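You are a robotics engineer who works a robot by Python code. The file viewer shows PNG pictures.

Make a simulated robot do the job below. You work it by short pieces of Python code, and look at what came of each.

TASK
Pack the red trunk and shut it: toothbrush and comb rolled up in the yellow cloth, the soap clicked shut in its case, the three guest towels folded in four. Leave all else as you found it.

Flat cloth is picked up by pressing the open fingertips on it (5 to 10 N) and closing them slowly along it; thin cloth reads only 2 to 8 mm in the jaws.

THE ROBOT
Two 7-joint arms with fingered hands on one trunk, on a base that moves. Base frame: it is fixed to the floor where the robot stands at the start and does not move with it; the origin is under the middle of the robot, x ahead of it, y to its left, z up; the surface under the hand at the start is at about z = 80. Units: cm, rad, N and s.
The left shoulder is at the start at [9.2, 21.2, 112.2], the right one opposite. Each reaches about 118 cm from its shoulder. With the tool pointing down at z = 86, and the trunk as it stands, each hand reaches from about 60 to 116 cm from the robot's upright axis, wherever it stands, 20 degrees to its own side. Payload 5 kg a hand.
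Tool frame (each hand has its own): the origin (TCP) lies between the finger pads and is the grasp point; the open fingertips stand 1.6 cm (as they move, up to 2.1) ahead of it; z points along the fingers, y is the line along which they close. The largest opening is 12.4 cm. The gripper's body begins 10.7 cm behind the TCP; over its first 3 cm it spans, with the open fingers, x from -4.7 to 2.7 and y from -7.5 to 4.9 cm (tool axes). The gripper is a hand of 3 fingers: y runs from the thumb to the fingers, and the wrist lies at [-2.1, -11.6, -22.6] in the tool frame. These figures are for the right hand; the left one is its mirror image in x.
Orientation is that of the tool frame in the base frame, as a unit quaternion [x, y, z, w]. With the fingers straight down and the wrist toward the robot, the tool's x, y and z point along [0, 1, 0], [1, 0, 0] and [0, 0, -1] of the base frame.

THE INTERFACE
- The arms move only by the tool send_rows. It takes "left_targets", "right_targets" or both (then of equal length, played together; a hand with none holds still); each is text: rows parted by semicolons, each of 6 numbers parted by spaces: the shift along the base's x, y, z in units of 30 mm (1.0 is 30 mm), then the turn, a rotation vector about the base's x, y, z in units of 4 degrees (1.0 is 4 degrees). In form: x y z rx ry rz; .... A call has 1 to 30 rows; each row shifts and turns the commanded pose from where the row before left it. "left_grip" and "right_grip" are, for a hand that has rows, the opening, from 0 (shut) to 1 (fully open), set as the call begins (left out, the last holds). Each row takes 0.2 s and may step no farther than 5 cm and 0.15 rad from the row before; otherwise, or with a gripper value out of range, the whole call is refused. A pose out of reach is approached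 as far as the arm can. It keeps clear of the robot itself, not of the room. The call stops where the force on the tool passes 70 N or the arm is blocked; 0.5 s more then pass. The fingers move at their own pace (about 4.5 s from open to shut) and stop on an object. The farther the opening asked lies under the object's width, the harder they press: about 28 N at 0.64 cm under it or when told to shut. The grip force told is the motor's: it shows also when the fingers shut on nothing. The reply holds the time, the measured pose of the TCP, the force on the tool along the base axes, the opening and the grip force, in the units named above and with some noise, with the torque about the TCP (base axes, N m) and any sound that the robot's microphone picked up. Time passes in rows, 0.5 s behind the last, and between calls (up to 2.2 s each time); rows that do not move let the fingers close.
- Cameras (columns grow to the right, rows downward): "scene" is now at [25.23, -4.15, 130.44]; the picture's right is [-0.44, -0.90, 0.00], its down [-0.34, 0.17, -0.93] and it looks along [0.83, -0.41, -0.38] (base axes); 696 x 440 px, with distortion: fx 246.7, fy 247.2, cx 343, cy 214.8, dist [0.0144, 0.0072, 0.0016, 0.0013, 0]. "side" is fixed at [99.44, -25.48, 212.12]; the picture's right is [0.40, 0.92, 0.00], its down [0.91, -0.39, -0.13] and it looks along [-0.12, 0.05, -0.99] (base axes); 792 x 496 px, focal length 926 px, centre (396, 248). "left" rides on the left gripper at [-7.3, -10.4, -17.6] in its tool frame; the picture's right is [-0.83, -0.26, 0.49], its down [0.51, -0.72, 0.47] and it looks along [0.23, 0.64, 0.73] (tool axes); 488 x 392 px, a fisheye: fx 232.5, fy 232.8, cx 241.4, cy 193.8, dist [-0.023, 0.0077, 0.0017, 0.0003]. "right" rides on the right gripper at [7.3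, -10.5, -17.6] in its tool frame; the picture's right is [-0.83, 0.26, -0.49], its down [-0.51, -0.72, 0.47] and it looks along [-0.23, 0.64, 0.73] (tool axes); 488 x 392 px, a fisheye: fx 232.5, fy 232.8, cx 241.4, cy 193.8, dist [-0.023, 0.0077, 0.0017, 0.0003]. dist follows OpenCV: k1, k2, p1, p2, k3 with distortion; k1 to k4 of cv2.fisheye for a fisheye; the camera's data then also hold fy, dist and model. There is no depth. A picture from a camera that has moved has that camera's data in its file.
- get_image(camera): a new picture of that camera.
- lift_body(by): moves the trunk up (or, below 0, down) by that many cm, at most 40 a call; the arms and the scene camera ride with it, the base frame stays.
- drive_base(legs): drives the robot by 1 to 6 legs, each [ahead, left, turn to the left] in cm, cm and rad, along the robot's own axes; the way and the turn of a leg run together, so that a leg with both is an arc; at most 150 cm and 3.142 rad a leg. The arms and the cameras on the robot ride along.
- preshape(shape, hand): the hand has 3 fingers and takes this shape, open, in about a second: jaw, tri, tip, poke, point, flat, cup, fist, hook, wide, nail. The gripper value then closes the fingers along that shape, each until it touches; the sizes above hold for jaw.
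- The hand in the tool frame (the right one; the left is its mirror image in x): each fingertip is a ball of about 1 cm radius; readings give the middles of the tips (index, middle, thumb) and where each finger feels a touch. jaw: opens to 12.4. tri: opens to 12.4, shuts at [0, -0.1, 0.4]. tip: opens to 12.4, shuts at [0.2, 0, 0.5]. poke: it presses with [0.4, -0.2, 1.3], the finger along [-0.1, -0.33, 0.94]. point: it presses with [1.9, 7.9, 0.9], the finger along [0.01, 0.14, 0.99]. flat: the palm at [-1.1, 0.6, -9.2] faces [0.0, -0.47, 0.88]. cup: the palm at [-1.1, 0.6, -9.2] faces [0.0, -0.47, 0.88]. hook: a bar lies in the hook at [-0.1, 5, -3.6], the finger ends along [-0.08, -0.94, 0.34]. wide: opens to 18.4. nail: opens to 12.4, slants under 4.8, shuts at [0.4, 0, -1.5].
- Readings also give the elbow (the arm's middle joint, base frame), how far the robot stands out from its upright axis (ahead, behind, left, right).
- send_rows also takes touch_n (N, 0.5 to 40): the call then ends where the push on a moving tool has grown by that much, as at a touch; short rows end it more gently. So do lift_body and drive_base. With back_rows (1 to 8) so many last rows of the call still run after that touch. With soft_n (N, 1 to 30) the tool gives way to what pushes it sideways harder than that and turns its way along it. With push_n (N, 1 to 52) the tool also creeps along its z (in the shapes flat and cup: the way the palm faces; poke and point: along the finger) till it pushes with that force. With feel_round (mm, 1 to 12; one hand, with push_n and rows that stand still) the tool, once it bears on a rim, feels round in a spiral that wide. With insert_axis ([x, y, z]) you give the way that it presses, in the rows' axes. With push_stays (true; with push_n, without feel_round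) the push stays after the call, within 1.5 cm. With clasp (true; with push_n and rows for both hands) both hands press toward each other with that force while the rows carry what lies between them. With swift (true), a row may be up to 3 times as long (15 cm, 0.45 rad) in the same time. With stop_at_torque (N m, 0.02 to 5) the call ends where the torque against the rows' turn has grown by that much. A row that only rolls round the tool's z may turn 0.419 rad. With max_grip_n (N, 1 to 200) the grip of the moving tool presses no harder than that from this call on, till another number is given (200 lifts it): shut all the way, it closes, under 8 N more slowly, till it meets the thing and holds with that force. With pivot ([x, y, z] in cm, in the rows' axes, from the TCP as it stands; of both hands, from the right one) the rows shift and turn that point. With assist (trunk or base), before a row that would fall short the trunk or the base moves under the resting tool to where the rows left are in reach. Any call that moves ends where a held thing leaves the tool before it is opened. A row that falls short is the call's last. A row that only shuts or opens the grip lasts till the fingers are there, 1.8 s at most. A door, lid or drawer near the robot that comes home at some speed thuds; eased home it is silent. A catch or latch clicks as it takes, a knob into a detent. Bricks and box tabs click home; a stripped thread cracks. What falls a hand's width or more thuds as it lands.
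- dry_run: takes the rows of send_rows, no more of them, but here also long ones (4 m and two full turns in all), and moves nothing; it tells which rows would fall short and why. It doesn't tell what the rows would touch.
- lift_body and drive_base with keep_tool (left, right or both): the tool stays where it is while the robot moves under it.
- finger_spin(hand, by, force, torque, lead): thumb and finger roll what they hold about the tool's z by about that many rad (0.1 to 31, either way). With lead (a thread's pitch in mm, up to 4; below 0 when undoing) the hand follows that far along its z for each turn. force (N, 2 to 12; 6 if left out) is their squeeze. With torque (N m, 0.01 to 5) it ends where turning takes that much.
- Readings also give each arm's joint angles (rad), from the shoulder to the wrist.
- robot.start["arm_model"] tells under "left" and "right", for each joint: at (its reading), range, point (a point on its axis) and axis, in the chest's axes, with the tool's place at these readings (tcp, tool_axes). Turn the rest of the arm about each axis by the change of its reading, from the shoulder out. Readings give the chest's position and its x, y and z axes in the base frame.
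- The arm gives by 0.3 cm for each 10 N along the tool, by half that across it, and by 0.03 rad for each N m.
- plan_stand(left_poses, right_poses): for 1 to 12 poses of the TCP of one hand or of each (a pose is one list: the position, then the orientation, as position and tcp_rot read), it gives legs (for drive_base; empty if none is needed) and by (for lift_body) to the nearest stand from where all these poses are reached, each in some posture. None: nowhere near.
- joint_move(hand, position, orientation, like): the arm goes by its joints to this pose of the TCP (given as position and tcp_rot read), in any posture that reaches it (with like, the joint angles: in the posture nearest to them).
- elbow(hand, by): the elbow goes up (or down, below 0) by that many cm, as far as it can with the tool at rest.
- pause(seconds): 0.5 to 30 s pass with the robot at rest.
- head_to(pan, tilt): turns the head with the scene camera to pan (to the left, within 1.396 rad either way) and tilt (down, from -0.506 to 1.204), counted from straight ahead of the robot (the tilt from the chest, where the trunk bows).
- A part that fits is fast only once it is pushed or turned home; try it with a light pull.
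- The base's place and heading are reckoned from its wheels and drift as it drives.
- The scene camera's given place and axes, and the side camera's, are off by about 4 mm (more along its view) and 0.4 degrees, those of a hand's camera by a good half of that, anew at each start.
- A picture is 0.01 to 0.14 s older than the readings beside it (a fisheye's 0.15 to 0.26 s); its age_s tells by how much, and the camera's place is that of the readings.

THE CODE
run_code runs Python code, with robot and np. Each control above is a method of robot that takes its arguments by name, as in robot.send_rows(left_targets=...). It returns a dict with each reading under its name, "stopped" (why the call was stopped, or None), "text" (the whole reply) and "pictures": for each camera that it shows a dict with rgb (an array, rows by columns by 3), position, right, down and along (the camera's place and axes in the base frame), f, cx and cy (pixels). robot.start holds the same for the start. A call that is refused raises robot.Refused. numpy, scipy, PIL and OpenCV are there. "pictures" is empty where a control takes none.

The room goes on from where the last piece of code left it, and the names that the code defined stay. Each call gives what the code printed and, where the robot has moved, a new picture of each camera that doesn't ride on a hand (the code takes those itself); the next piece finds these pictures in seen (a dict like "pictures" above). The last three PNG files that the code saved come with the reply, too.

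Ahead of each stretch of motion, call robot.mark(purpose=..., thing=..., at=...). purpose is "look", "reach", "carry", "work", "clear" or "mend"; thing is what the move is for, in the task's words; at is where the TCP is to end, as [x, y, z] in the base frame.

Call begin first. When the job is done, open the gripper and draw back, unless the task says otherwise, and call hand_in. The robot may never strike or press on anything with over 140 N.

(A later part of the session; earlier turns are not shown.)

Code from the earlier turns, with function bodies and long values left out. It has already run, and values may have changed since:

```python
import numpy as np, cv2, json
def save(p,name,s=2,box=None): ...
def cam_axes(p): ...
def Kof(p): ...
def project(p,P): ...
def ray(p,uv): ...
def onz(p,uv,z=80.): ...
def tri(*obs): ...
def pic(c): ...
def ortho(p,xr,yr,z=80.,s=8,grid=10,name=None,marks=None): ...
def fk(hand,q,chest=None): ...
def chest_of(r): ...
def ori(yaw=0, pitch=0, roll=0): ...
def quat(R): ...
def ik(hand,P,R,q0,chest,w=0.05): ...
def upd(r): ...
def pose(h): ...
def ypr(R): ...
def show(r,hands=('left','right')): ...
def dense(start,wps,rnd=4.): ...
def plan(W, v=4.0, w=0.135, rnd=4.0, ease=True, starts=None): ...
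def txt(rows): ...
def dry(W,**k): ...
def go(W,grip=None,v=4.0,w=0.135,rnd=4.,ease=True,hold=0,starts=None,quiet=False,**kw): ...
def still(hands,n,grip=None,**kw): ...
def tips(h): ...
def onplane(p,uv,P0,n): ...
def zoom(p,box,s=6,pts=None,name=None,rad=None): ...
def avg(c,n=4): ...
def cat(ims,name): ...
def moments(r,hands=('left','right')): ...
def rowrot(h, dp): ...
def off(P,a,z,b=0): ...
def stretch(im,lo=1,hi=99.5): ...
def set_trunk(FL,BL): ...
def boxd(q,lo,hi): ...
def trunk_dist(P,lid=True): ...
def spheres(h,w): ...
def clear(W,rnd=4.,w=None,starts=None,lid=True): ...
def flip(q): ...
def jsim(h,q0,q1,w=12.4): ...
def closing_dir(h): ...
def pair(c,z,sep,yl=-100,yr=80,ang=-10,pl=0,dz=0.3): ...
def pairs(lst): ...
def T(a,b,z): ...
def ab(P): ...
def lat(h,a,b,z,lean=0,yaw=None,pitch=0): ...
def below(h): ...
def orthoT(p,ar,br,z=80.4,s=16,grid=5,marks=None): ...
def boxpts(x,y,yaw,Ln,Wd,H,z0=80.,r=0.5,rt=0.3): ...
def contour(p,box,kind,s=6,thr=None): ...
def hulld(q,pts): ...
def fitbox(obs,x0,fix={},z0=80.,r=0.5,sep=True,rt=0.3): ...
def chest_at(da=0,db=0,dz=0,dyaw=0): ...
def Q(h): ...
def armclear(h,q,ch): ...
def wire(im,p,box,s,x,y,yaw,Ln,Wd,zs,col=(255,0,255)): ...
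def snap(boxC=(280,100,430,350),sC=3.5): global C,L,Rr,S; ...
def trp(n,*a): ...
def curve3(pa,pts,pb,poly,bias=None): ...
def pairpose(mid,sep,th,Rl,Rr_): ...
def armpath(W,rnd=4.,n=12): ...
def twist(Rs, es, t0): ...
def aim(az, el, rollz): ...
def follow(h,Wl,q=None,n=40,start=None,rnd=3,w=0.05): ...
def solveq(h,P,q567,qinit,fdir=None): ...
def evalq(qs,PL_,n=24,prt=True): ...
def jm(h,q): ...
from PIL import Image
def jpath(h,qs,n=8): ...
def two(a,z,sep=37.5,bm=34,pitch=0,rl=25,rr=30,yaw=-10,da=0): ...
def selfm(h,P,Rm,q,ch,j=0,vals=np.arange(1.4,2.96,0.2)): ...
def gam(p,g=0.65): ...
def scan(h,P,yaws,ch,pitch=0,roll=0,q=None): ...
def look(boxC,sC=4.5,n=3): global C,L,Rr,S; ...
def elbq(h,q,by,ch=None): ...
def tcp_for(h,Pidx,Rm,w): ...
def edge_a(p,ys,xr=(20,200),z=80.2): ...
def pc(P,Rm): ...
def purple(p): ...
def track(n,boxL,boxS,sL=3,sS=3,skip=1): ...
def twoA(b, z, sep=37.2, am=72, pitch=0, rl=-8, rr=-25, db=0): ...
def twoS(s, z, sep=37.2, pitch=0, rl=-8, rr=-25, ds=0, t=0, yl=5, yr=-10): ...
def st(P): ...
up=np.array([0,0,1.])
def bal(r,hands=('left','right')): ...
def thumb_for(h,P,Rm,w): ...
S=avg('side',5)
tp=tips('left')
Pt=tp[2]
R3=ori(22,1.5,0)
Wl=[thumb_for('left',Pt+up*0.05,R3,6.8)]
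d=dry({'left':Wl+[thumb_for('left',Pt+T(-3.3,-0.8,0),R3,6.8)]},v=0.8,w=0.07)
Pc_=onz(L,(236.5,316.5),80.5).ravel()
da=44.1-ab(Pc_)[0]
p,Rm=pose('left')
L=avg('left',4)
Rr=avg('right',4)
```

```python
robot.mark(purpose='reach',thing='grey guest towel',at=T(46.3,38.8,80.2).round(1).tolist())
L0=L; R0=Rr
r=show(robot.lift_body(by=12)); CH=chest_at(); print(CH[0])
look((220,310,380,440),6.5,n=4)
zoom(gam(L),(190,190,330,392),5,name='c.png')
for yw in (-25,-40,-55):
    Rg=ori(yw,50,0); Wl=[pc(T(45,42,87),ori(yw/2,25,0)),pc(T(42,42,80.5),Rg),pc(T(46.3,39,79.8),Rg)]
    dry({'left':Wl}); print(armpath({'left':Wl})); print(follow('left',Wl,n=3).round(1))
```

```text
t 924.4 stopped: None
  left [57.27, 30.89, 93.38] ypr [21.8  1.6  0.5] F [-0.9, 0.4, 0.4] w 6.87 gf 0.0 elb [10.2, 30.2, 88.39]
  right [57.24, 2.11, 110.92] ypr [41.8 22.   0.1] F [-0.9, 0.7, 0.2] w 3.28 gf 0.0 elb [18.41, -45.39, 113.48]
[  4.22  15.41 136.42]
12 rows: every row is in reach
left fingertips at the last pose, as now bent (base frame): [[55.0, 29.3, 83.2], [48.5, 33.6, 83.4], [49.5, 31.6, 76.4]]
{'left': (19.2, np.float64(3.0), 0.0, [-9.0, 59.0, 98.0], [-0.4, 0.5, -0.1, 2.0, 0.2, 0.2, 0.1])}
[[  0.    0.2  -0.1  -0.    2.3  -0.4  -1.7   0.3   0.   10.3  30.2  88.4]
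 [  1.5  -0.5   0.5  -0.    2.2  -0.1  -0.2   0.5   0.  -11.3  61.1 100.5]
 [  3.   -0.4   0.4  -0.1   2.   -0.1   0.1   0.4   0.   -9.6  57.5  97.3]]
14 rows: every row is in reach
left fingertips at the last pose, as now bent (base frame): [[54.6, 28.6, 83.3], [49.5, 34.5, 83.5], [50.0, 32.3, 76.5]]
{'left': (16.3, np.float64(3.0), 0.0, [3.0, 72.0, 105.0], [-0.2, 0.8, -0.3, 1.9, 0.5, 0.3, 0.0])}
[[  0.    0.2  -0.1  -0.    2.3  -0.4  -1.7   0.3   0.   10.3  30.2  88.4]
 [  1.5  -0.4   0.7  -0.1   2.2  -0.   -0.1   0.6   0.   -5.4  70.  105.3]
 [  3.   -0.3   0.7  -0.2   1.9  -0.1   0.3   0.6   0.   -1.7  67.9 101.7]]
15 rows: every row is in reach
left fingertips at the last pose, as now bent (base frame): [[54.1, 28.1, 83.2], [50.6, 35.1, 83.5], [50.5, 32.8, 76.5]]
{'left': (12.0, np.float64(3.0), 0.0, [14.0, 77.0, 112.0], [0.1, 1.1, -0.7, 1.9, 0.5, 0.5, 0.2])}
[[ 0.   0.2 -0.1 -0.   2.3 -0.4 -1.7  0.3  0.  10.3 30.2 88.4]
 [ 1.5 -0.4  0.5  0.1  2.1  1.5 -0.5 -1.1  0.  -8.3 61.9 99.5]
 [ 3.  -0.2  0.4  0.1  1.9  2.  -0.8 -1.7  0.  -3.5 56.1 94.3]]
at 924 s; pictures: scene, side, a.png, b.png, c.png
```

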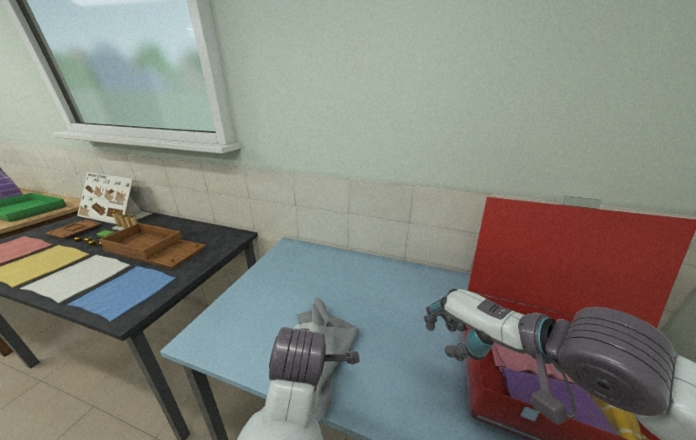

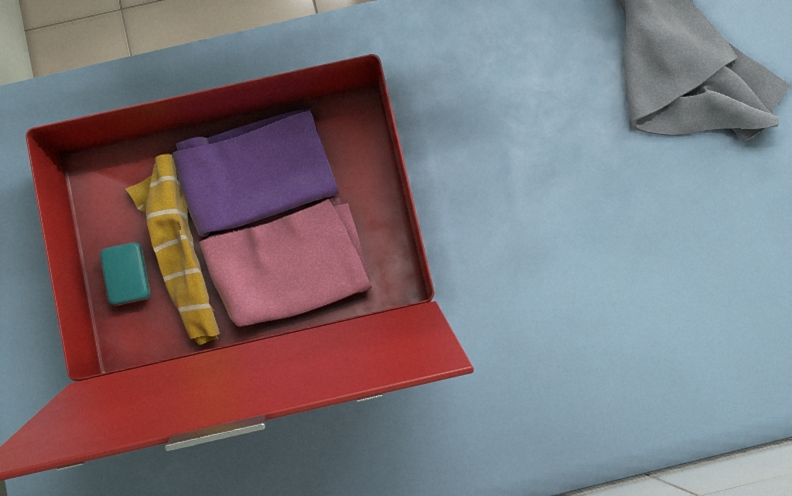

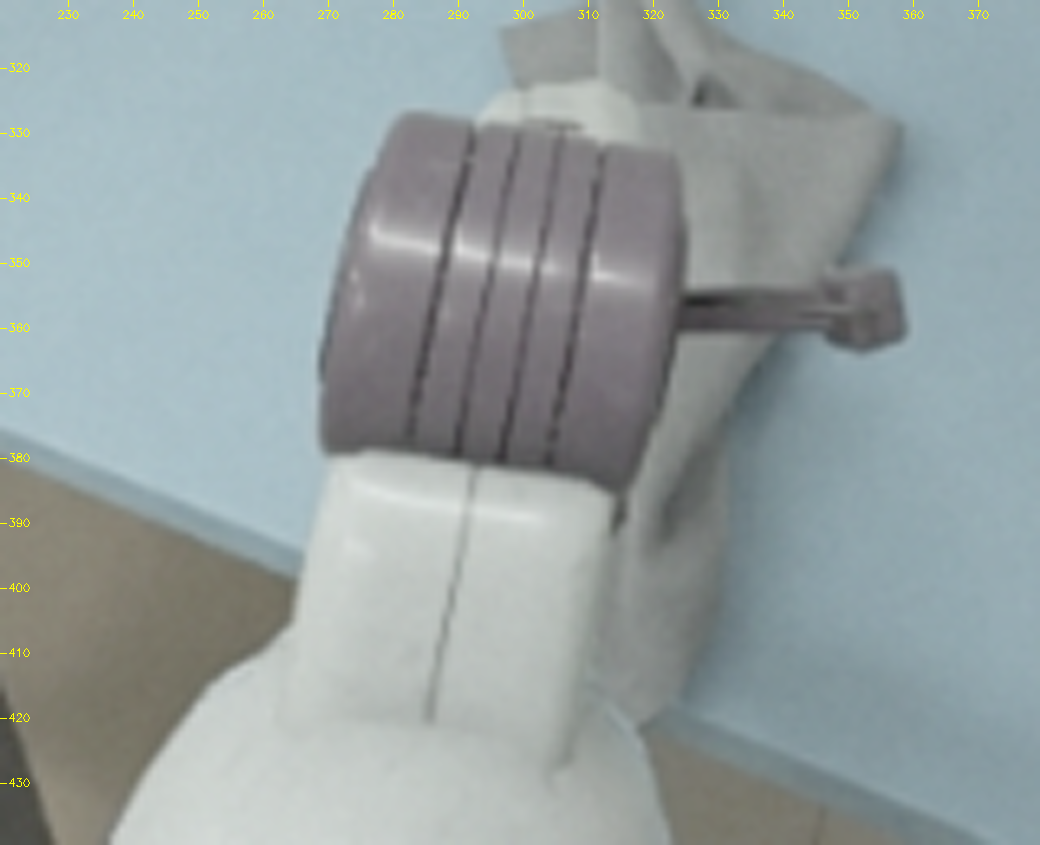

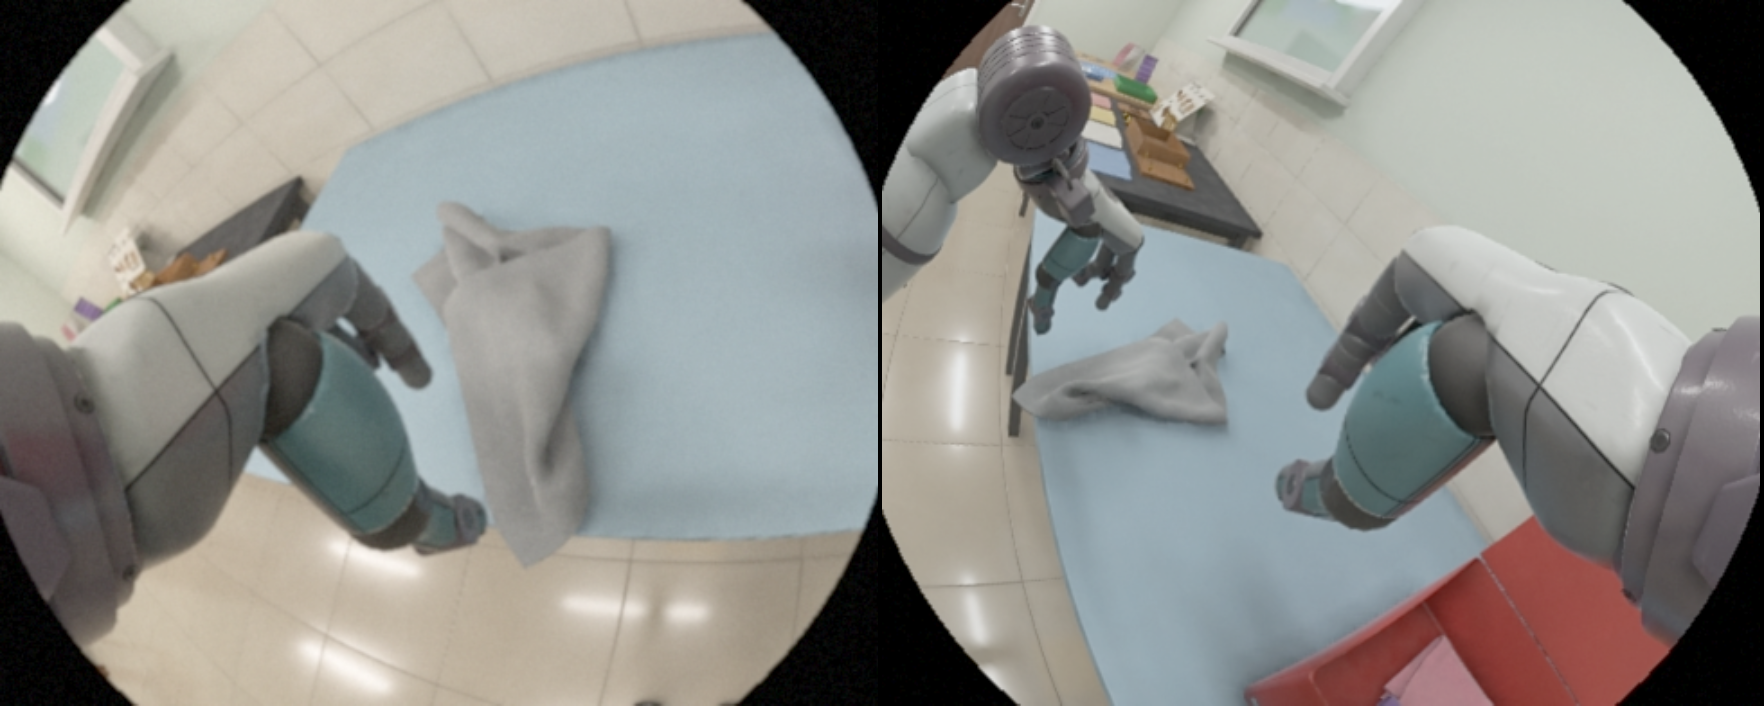

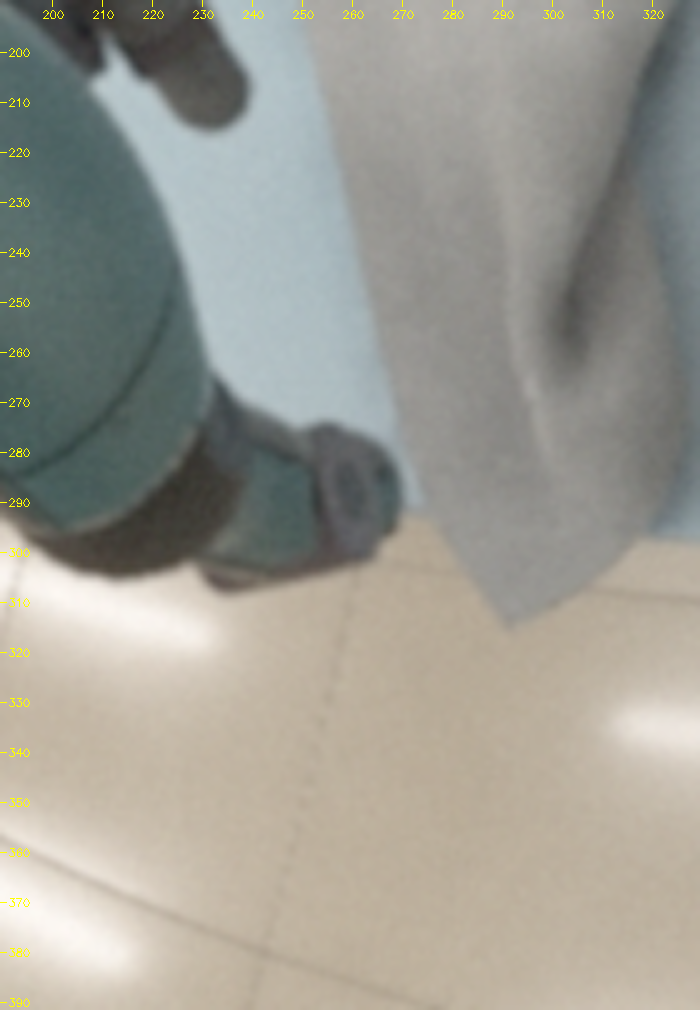

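```python
PA=trp('A',(L,(291.5,315.5)),(Rr,(73,221.5)))
trp('A2',(L,(291.5,315.5)),(L0,(239.5,315)))
for uv in ((275,292),(265,255),(305,308),(317,298),(326,278)): print(uv,ab(onz(L,uv,80.5).ravel()))
print(edge_a(L,[292,],xr=(0,1)) if False else ab(onz(L,(340,298.5),80).ravel()))
for yw,pit in ((-20,42),(-20,36),(-30,40),(-10,42)):
    Rg=ori(yw,pit,0); Wl=[pc(T(45,41,87),ori(yw/2,25,0)),pc(T(42.5,40.5,80.5),Rg),pc(T(46.3,39,80.2),Rg),(T(48,39,90),ori(-20,15,0)),(T(54,39,104),ori(-25,-5,0)),(T(61,42,122),ori(-35,-5,0)),(T(66,44,137),ori(-50,0,0))]
    print(yw,pit); print(follow('left',Wl,n=11).round(1)[:,:8])
```

```text
A [44.9 38.4] 81.2 [0.15 0.15]
A2 [44.9 37.6] 83.3 [0.22 0.22]
(275, 292) [47.9 41.7]
(265, 255) [53.2 44.4]
(305, 308) [46.3 37. ]
(317, 298) [47.8 35.6]
(326, 278) [50.5 34.8]
[48.  32.7]
-20 42
[[ 0.   0.2 -0.1 -0.   2.3 -0.4 -1.7  0.3]
 [ 0.7 -0.2  0.1  0.   2.4 -0.1 -1.1  0.2]
 [ 1.4 -0.4  0.3  0.   2.3  0.1 -0.5  0.2]
 [ 2.1 -0.5  0.4 -0.   2.2  0.1 -0.1  0.2]
 [ 2.8 -0.4  0.4 -0.1  2.1  0.1 -0.1  0.2]
 [ 3.5 -0.3  0.5 -0.1  2.3  0.1 -0.6  0.2]
 [ 4.2  0.   0.6 -0.1  2.4  0.3 -1.2  0.3]
 [ 4.9  0.5  0.6 -0.2  2.3  0.6 -1.8  0.3]
 [ 5.6  0.8  0.6 -0.2  2.2  0.9 -2.   0.3]
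 [ 6.3  1.1  0.6 -0.2  2.   1.1 -2.   0.2]
 [ 7.   1.3  0.6 -0.2  1.8  1.2 -2.  -0. ]]
-20 36
[[ 0.   0.2 -0.1 -0.   2.3 -0.4 -1.7  0.3]
 [ 0.7 -0.2  0.1  0.   2.4 -0.1 -1.1  0.2]
 [ 1.4 -0.4  0.3  0.   2.3  0.1 -0.5  0.2]
 [ 2.1 -0.4  0.4 -0.   2.2  0.1 -0.2  0.2]
 [ 2.8 -0.4  0.4 -0.1  2.2  0.1 -0.3  0.2]
 [ 3.5 -0.3  0.5 -0.1  2.3  0.2 -0.7  0.2]
 [ 4.2  0.   0.5 -0.1  2.4  0.3 -1.2  0.3]
 [ 4.9  0.5  0.6 -0.2  2.3  0.6 -1.8  0.3]
 [ 5.6  0.8  0.5 -0.2  2.2  0.8 -2.   0.2]
 [ 6.3  1.1  0.6 -0.2  2.   1.1 -2.   0.2]
 [ 7.   1.3  0.6 -0.2  1.8  1.2 -2.  -0. ]]
-30 40
[[ 0.   0.2 -0.1 -0.   2.3 -0.4 -1.7  0.3]
 [ 0.7 -0.2  0.1  0.   2.4  0.  -1.1  0.2]
 [ 1.4 -0.4  0.5  0.   2.3  0.2 -0.4  0.2]
 [ 2.1 -0.4  0.6 -0.1  2.1  0.3 -0.   0.2]
 [ 2.8 -0.4  0.6 -0.1  2.1  0.3 -0.1  0.2]
 [ 3.5 -0.3  0.6 -0.1  2.3  0.2 -0.6  0.2]
 [ 4.2  0.   0.6 -0.1  2.4  0.3 -1.2  0.3]
 [ 4.9  0.5  0.6 -0.2  2.3  0.6 -1.7  0.3]
 [ 5.6  0.8  0.6 -0.2  2.2  0.9 -1.9  0.3]
 [ 6.3  1.1  0.6 -0.2  2.   1.1 -2.   0.2]
 [ 7.   1.3  0.6 -0.2  1.8  1.2 -2.  -0. ]]
-10 42
[[ 0.   0.2 -0.1 -0.   2.3 -0.4 -1.7  0.3]
 [ 0.7 -0.2  0.1 -0.   2.4 -0.2 -1.1  0.3]
 [ 1.4 -0.4  0.2  0.   2.3 -0.1 -0.5  0.3]
 [ 2.1 -0.5  0.2  0.   2.2 -0.1 -0.1  0.3]
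 [ 2.8 -0.4  0.1 -0.   2.2 -0.2 -0.1  0.3]
 [ 3.5 -0.3  0.3 -0.1  2.3  0.  -0.6  0.2]
 [ 4.2  0.   0.5 -0.1  2.4  0.3 -1.3  0.3]
 [ 4.9  0.5  0.5 -0.2  2.3  0.6 -1.8  0.3]
 [ 5.6  0.8  0.5 -0.1  2.2  0.8 -2.   0.2]
 [ 6.3  1.1  0.6 -0.2  2.   1.1 -2.   0.2]
 [ 7.   1.3  0.6 -0.2  1.8  1.2 -2.  -0. ]]
at 924 s; pictures: none, as the robot has not moved
```

```python
Rg=ori(-6,40,0)
W={'left':[pc(T(44,39,89),ori(5,24,0)),pc(T(41.8,38.4,84),ori(-4,36,0)),pc(T(42.6,38.2,81.3),Rg)]}
Wt={'left':W['left']+[pc(T(47.3,38.4,81.3),Rg)]}
d=dry(Wt,v=1.8,w=0.1,rnd=1.5); print(armpath(Wt))
if 'every row' in d['text']:
    r=go(W,v=1.8,w=0.1,rnd=1.5,grip={'left':3.5},hold=1)
    print(Q('left').round(2),[ (ab(t),t[2].round(1)) for t in tips('left')])
    La=L; look((270,370,370,440),10,n=4)
    cat([zoom(gam(Rr),(30,170,130,260),9),zoom(gam(L),(195,190,325,310),6.75)],'c.png')
```

```text
14 rows: every row is in reach
left fingertips at the last pose, as now bent (base frame): [[56.6, 29.4, 84.2], [49.2, 31.4, 85.7], [49.7, 29.9, 78.5]]
{'left': (20.2, np.float64(4.0), 0.0, [-13.0, 44.0, 94.0], [-0.4, 0.1, -0.0, 2.2, -0.4, -0.3, 0.5])}
t 927.6 stopped: None
  left [48.23, 30.24, 81.68] ypr [-5.8 40.  -0.1] F [-0.8, -0.1, 0.5] w 3.28 gf 0.0 elb [-16.61, 48.31, 97.29]
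  > left joints allow a turn about the tool's z of: [4.887, -0.175]
[-0.48  0.18 -0.09  2.22 -0.78 -0.28  0.9 ] [(array([44.6, 38.2]), np.float64(83.0)), (array([38.2, 39.2]), np.float64(85.8)), (array([40.3, 38. ]), np.float64(79.6))]
at 928 s; pictures: scene, side, a.png, b.png, c.png
```

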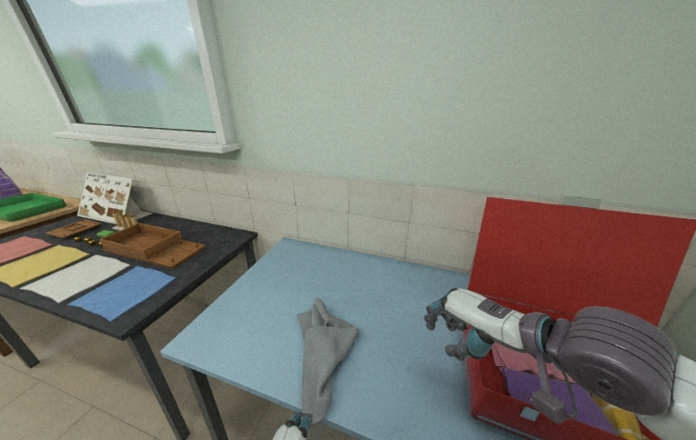

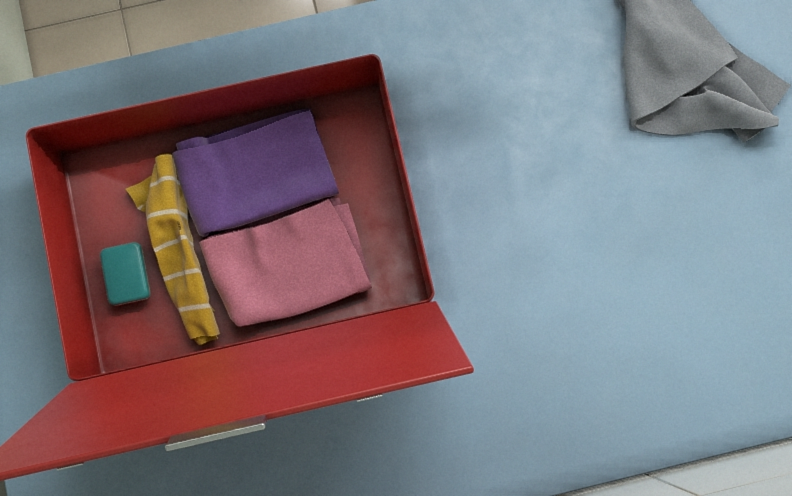

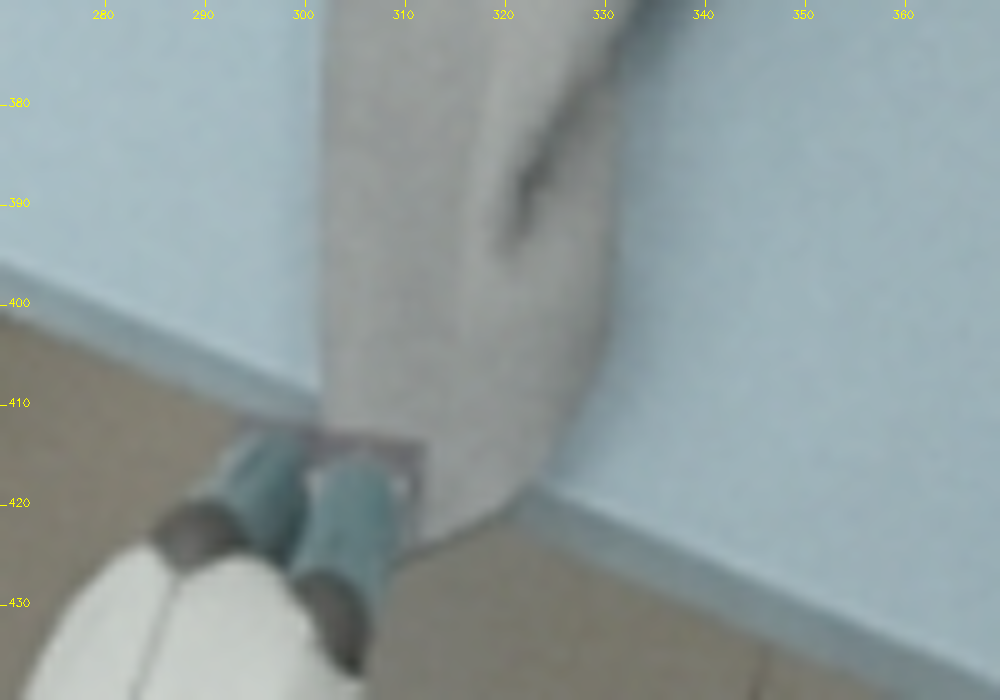

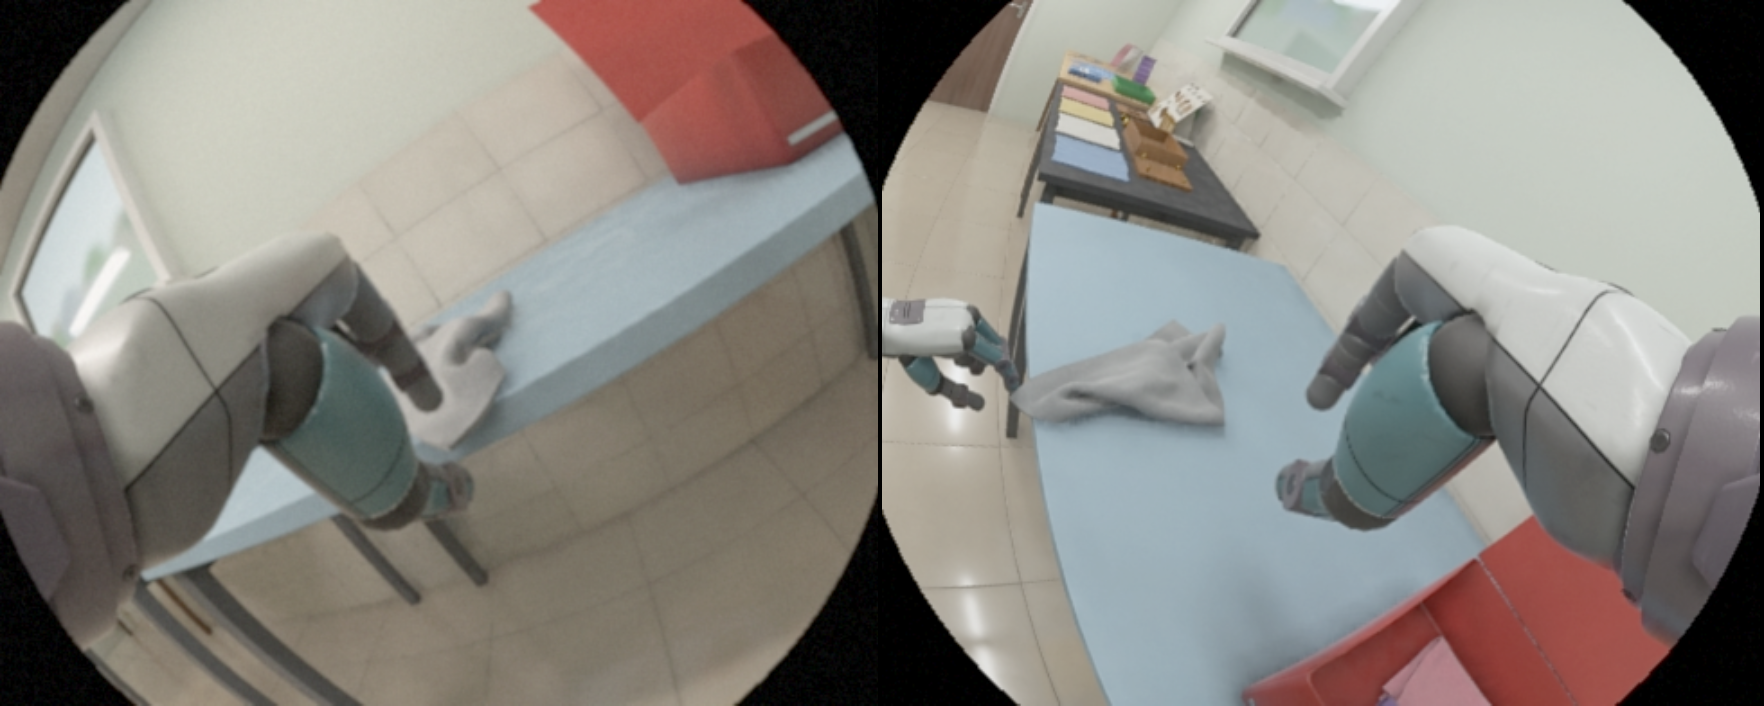

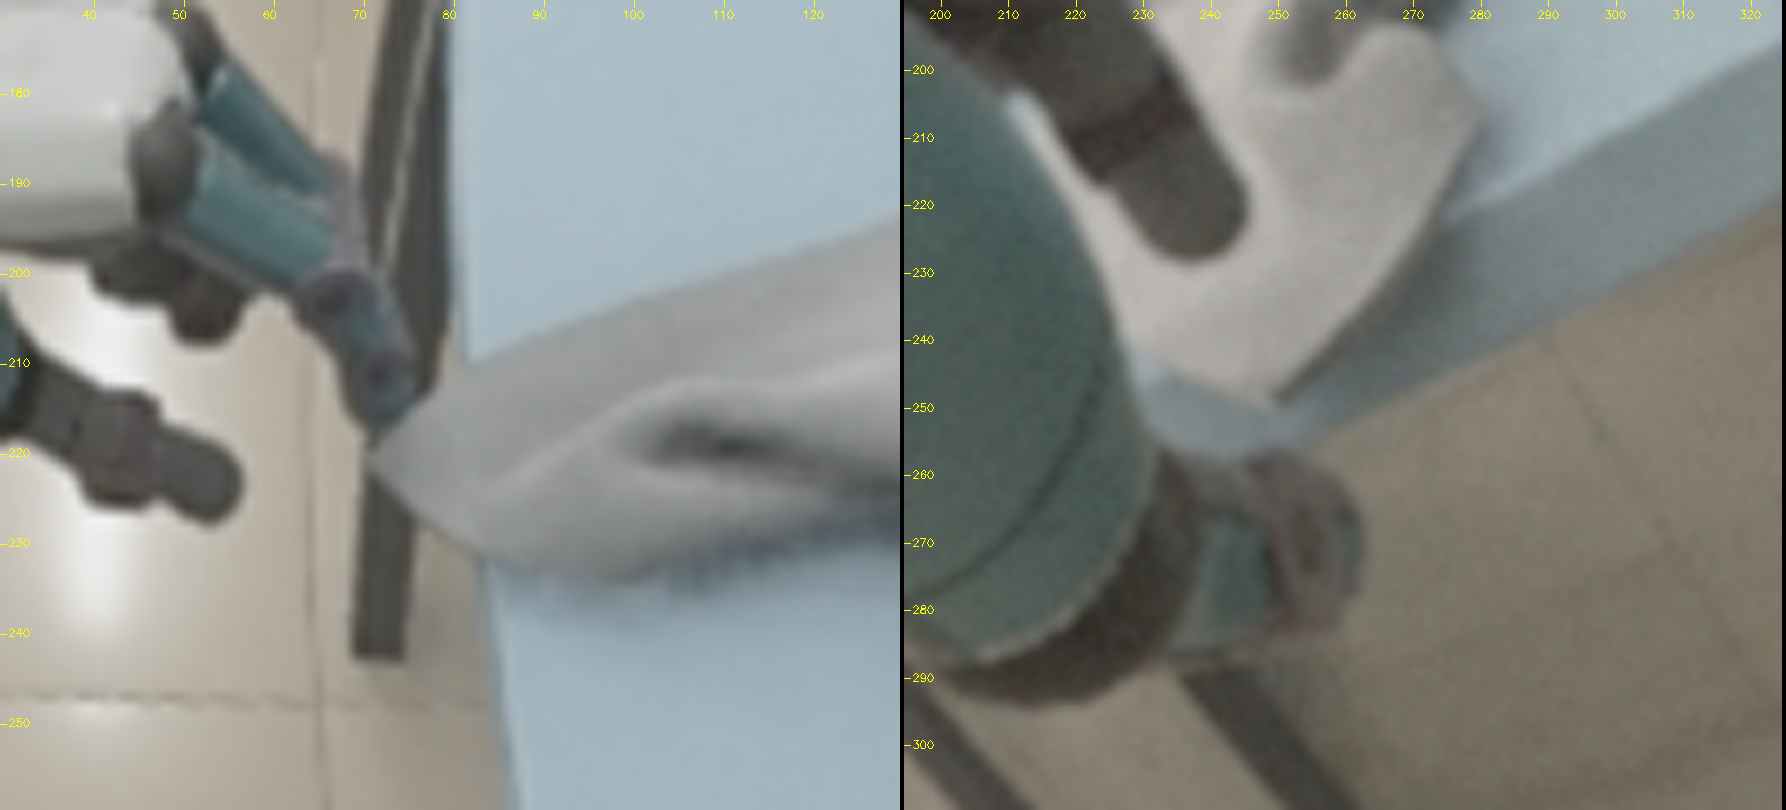

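```python
PA=trp('A',(L,(249,249.5)),(La,(291.5,315.5)))
trp('A',(L,(249,249.5)),(Rr,(70.5,221)))
trp('edge x cloth',(L,(275,222)),(La,(317,298)))
for uv in ((300,208),(320,197.5)): print(ab(onz(L,uv,80).ravel()))
tp=tips('left'); print(project(Rr,tp).round(1), project(L,tp).round(1))
for zz in (80.3,80.8): print(zz,[ab(onz(L,uv,zz).ravel()).tolist() for uv in ((249,249.5),(228,240.5),(263,236),(275,221))])
```

```text
A [45. 39.] 79.4 [0.06 0.06]
A [44.4 39.1] 79.9 [0.39 0.39]
edge x cloth [47.8 35.8] 79.8 [0. 0.]
[47.4 32.5]
[47.2 30. ]
[[ 72.9 217.1]
 [ 46.  202. ]
 [ 54.2 226.5]] [[236.8 220.3]
 [189.9 229.5]
 [250.5 269.2]]
80.3 [[42.9, 38.2], [48.4, 42.3], [44.4, 36.7], [46.8, 35.4]]
80.8 [[41.7, 37.6], [46.9, 41.5], [43.1, 36.3], [45.3, 35.1]]
at 928 s; pictures: none, as the robot has not moved
```

```python
W={'left':[pc(T(44.2,38.9,79.85),Rg),pc(T(47.4,38.8,79.95),Rg)]}
r=go(W,v=0.9,rnd=1.0)
print([ (ab(t),t[2].round(1)) for t in tips('left')])
La=pic('left'); Ra=pic('right')
cat([zoom(gam(Ra),(30,170,130,260),9),zoom(gam(La),(195,190,325,310),6.75)],'a.png')
```

```text
t 929.5 stopped: None
  left [53.23, 29.94, 80.24] ypr [-6.2 39.9 -0.1] F [-1.2, -0.1, 0.4] w 3.28 gf 0.1 elb [-11.19, 49.5, 94.61]
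  > left joints allow a turn about the tool's z of: [5.236, -0.175]
[(array([49.6, 38.8]), np.float64(81.6)), (array([43.2, 39.8]), np.float64(84.3)), (array([45.3, 38.6]), np.float64(78.1))]
at 929 s; pictures: scene, side, a.png
```

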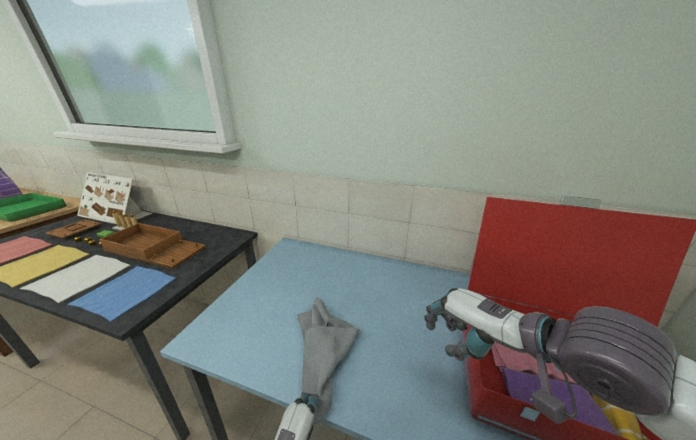

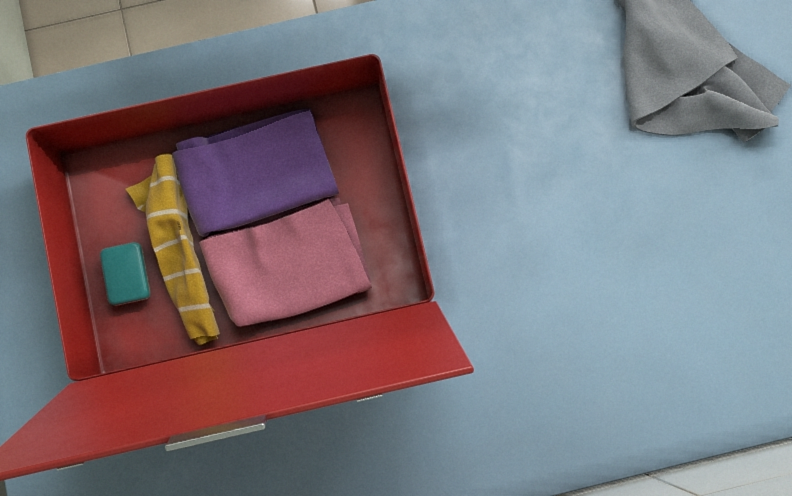

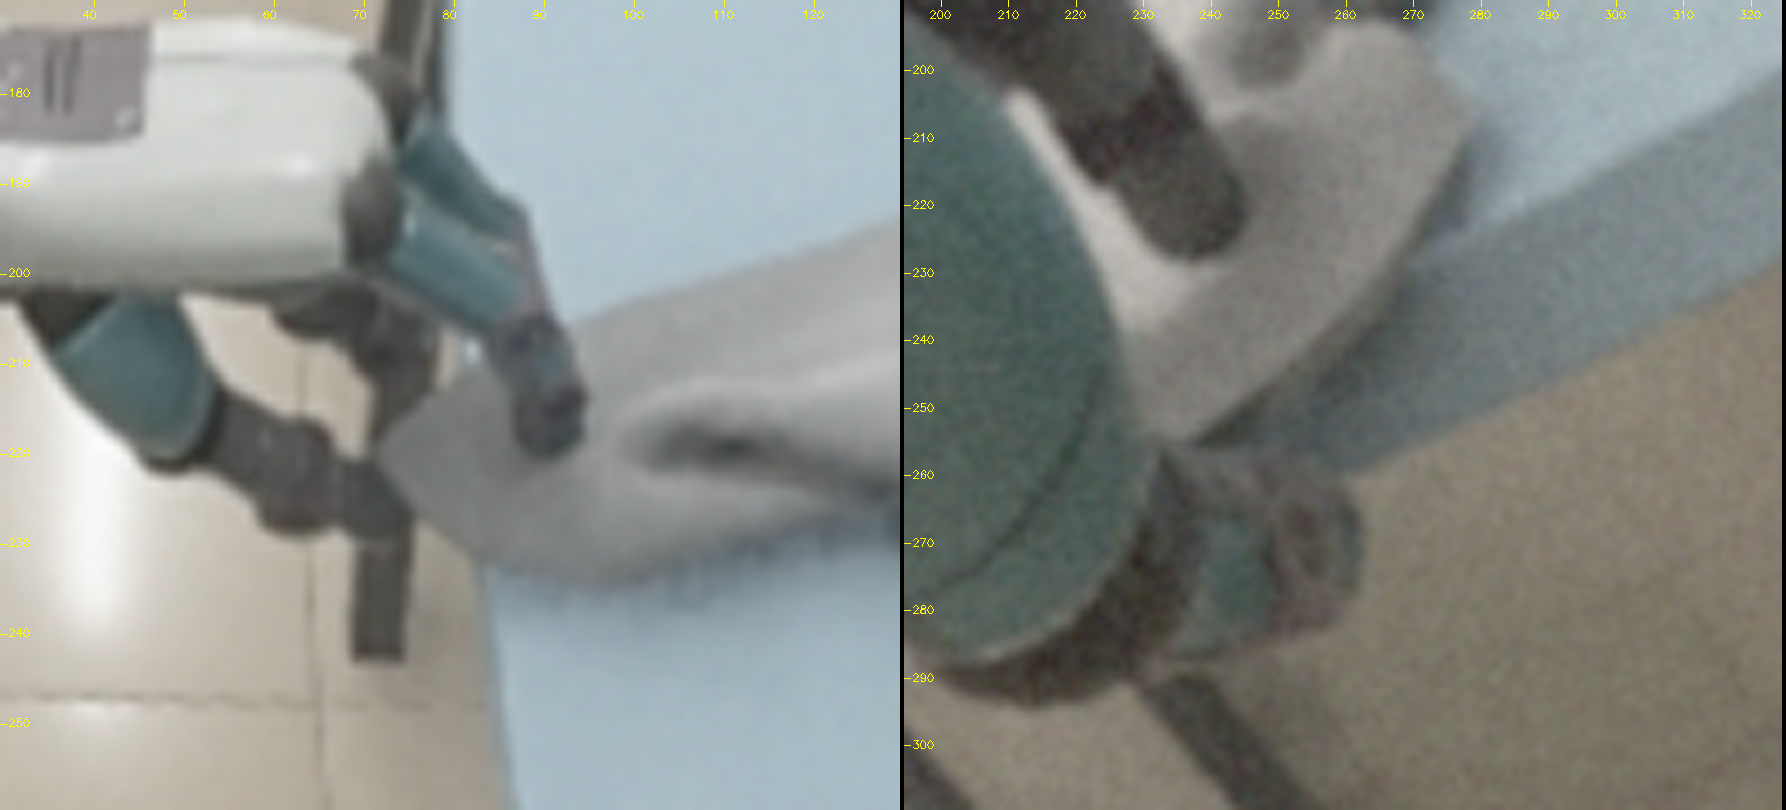

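```python
r=go({'left':[pc(T(47.15,38.8,81.35),Rg)]},v=0.4,ease=False,hold=5,grip={'left':0},max_grip_n=20)
print([ (ab(t),t[2].round(1)) for t in tips('left')])
La=avg('left',3); Ra=avg('right',3)
cat([zoom(gam(Ra),(30,170,130,260),9),zoom(gam(La),(195,190,325,310),6.75)],'a.png')
Wl=[(T(49,39,90),ori(-12,15,0)),(T(55,40,104),ori(-20,-3,0)),(T(62,42,122),ori(-25,-3,0)),(T(67,43,137.5),ori(-25,5,0))]
Wr=[(T(57,12,110),ori(35,18,10)),(T(58,12,108),ori(25,12,25)),(T(60,12,106),ori(15,6,42)),(T(62,13,104),ori(5,0,58))]
W={'left':Wl,'right':Wr}
dry(W,v=3.2,w=0.1); print(clear(W,w=4),armpath(W)); print(follow('left',Wl,n=5).round(1)); print(follow('right',Wr,n=3).round(1))
```

```text
t 931.7 stopped: None
  left [52.92, 30.1, 81.69] ypr [-5.9 40.4  0.1] F [-0.8, -0.3, 0.1] w 0.0 gf 20.0 elb [-11.39, 50.31, 94.9]
  > left_mean force: [-0.8, -0.21, 0.3]
  > right_mean force: [-0.66, 1.14, -0.35]
  > left joints allow a turn about the tool's z of: [5.061, -0.175]
[(array([48.1, 38.6]), np.float64(81.9)), (array([42.3, 39.7]), np.float64(86.2)), (array([46.6, 38.9]), np.float64(80.7))]
23 rows: every row is in reach
left fingertips at the last pose, as now bent (base frame): [[74.3, 30.0, 137.0], [73.0, 32.4, 144.3], [72.7, 31.1, 136.9]]
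right fingertips at the last pose, as now bent (base frame): [[65.9, 2.8, 103.8], [63.4, -3.5, 105.9], [60.5, 2.1, 103.8]]
{'left': (-1.1, 9, 0.0), 'right': (13.1, 11, 4.0)} {'left': (20.4, np.float64(0.0), 0.0, [49.0, 57.0, 121.0], [1.3, 0.6, -0.3, 1.9, 1.0, -2.0, 0.4]), 'right': (14.9, np.float64(4.0), 0.0, [16.0, -41.0, 106.0], [0.7, 0.8, -0.6, 2.0, 1.4, -0.7, 0.7])}
[[  0.   -0.4   0.2  -0.1   2.2  -0.7  -0.3   0.9   0.  -11.5  50.3  94.9]
 [  1.   -0.    0.6  -0.2   2.4   0.1  -1.1   0.6   0.    7.3  64.3  97.1]
 [  2.    0.5   0.7  -0.3   2.3   0.7  -1.7   0.5   0.   28.7  62.5 101. ]
 [  3.    1.    0.6  -0.2   2.1   0.9  -2.    0.4   0.   43.   58.5 110.3]
 [  4.    1.3   0.6  -0.3   1.9   0.9  -2.    0.3   0.   49.7  56.5 120.5]]
[[  0.    0.9   0.9  -0.7   2.3   0.9  -0.9   0.3   0.   18.5 -45.4 113.4]
 [  2.    0.8   0.9  -0.7   2.2   1.2  -1.    0.5   0.   19.3 -44.  111.6]
 [  4.    0.6   0.8  -0.6   2.    1.4  -0.8   0.7   0.   15.9 -41.  105.7]]
at 932 s; pictures: scene, side, a.png
```

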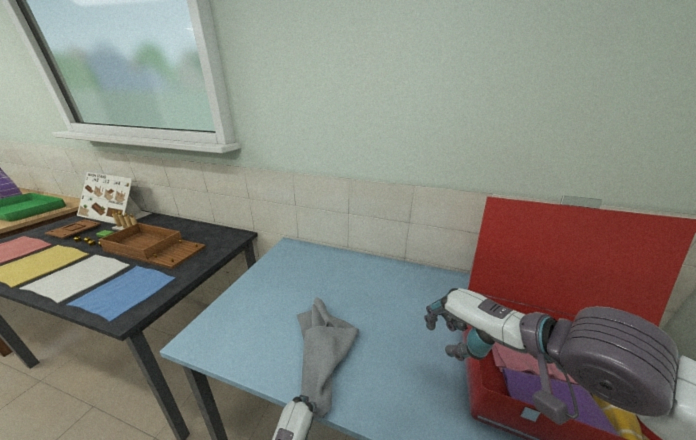

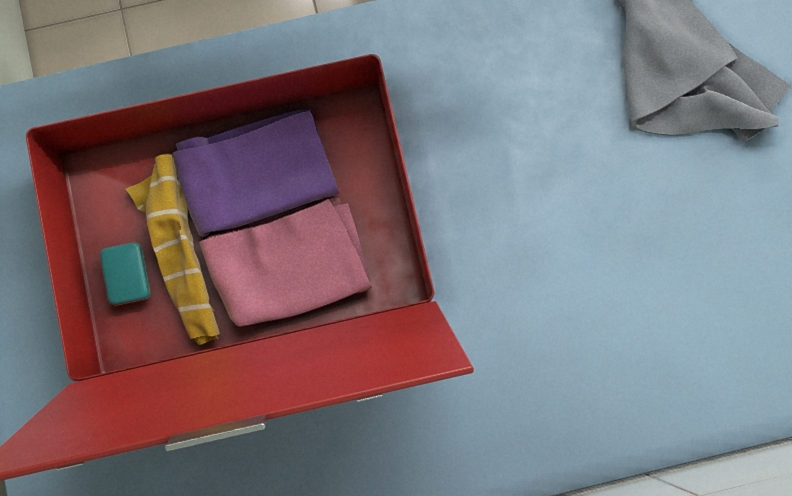

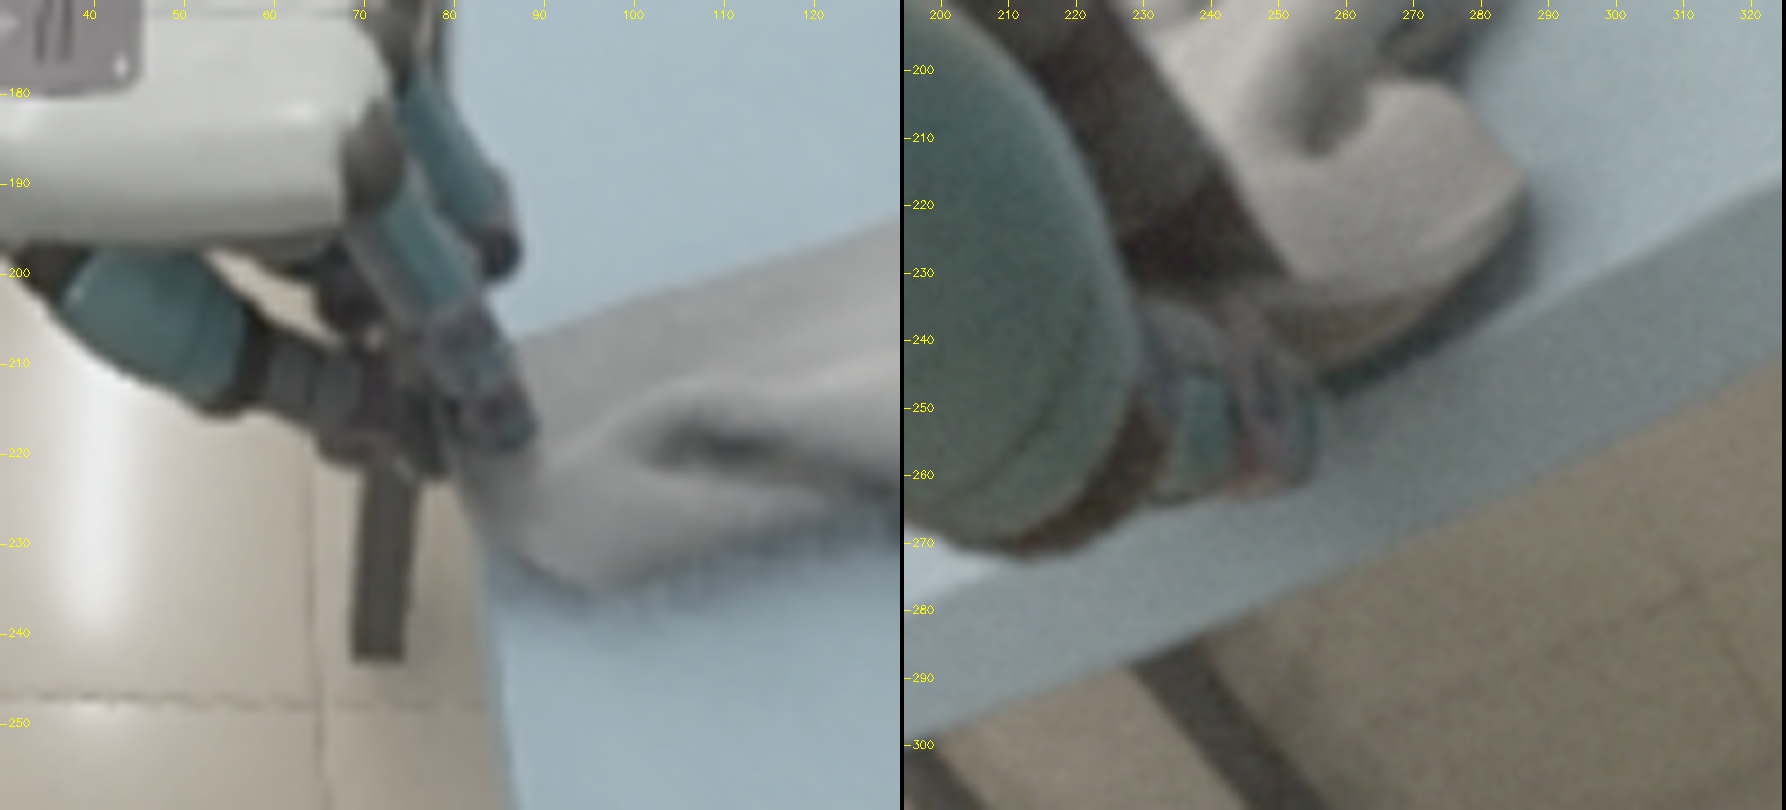

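```python
Wl=[(T(49.5,39,90),ori(-12,15,0)),(T(57,40,104),ori(-20,-2,0)),(T(66,41,122),ori(-25,0,0)),(T(73,42,138),ori(-25,8,0))]
Wr=[(T(57,12,110.5),ori(38,19,6)),(T(60,12.5,109),ori(28,13,22)),(T(64,13,106.5),ori(15,6,42)),(T(69,14,104.5),ori(0,0,60))]
W={'left':Wl,'right':Wr}
d=dry(W,v=3.2,w=0.1); print(clear(W,w=4),armpath(W)); print(follow('right',Wr,n=3).round(1))
if 'every row' in d['text']:
    robot.mark(purpose='carry',thing='grey guest towel',at=Wl[-1][0].round(1).tolist())
    r=go(W,v=3.2,w=0.1,grip={'right':3.8})
    show(robot.pause(seconds=2),('left',))
    look((280,160,440,380),4.6)
```

```text
23 rows: every row is in reach
left fingertips at the last pose, as now bent (base frame): [[80.0, 28.0, 137.5], [78.4, 30.5, 144.8], [78.4, 29.1, 137.4]]
right fingertips at the last pose, as now bent (base frame): [[73.1, 2.3, 104.4], [70.0, -3.8, 106.2], [67.6, 2.2, 104.3]]
{'left': (-1.1, 9, 0.0), 'right': (13.3, 11, 4.0)} {'left': (20.4, np.float64(0.0), 0.0, [51.0, 55.0, 122.0], [1.3, 0.6, -0.3, 1.8, 0.9, -1.9, 0.3]), 'right': (13.3, np.float64(4.0), 0.0, [20.0, -38.0, 105.0], [0.7, 0.7, -0.6, 1.9, 1.3, -0.7, 0.8])}
[[  0.    0.9   0.9  -0.7   2.3   0.9  -0.9   0.3   0.   18.5 -45.4 113.4]
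 [  2.    0.9   0.9  -0.7   2.1   1.2  -1.    0.4   0.   21.4 -43.2 111.8]
 [  4.    0.7   0.7  -0.6   1.9   1.3  -0.8   0.8   0.   20.  -37.8 104.2]]
t 937.3 stopped: None
  left [79.18, 28.66, 138.0] ypr [-25.1   7.9  -0.2] F [-0.9, 0.0, -0.1] w 0.0 gf 19.6 elb [49.8, 58.39, 124.0]
  right [70.41, 1.82, 104.55] ypr [-0.1  0.3 60. ] F [0.1, -0.9, 0.1] w 3.65 gf 0.0 elb [20.0, -38.09, 104.7]
  > left joints allow a turn about the tool's z of: [3.142, -2.793]
  > right joints allow a turn about the tool's z of: [2.618, -3.316]
t 939.3 stopped: None
  left [79.18, 28.68, 137.97] ypr [-25.1   8.   -0.2] F [-0.8, 0.0, -0.1] w 0.0 gf 20.2 elb [49.79, 58.51, 124.0]
  > left_mean force: [-0.78, -0.05, -0.12]
  > right_mean force: [-0.17, -0.86, -0.06]
at 940 s; pictures: scene, side, a.png, b.png
```

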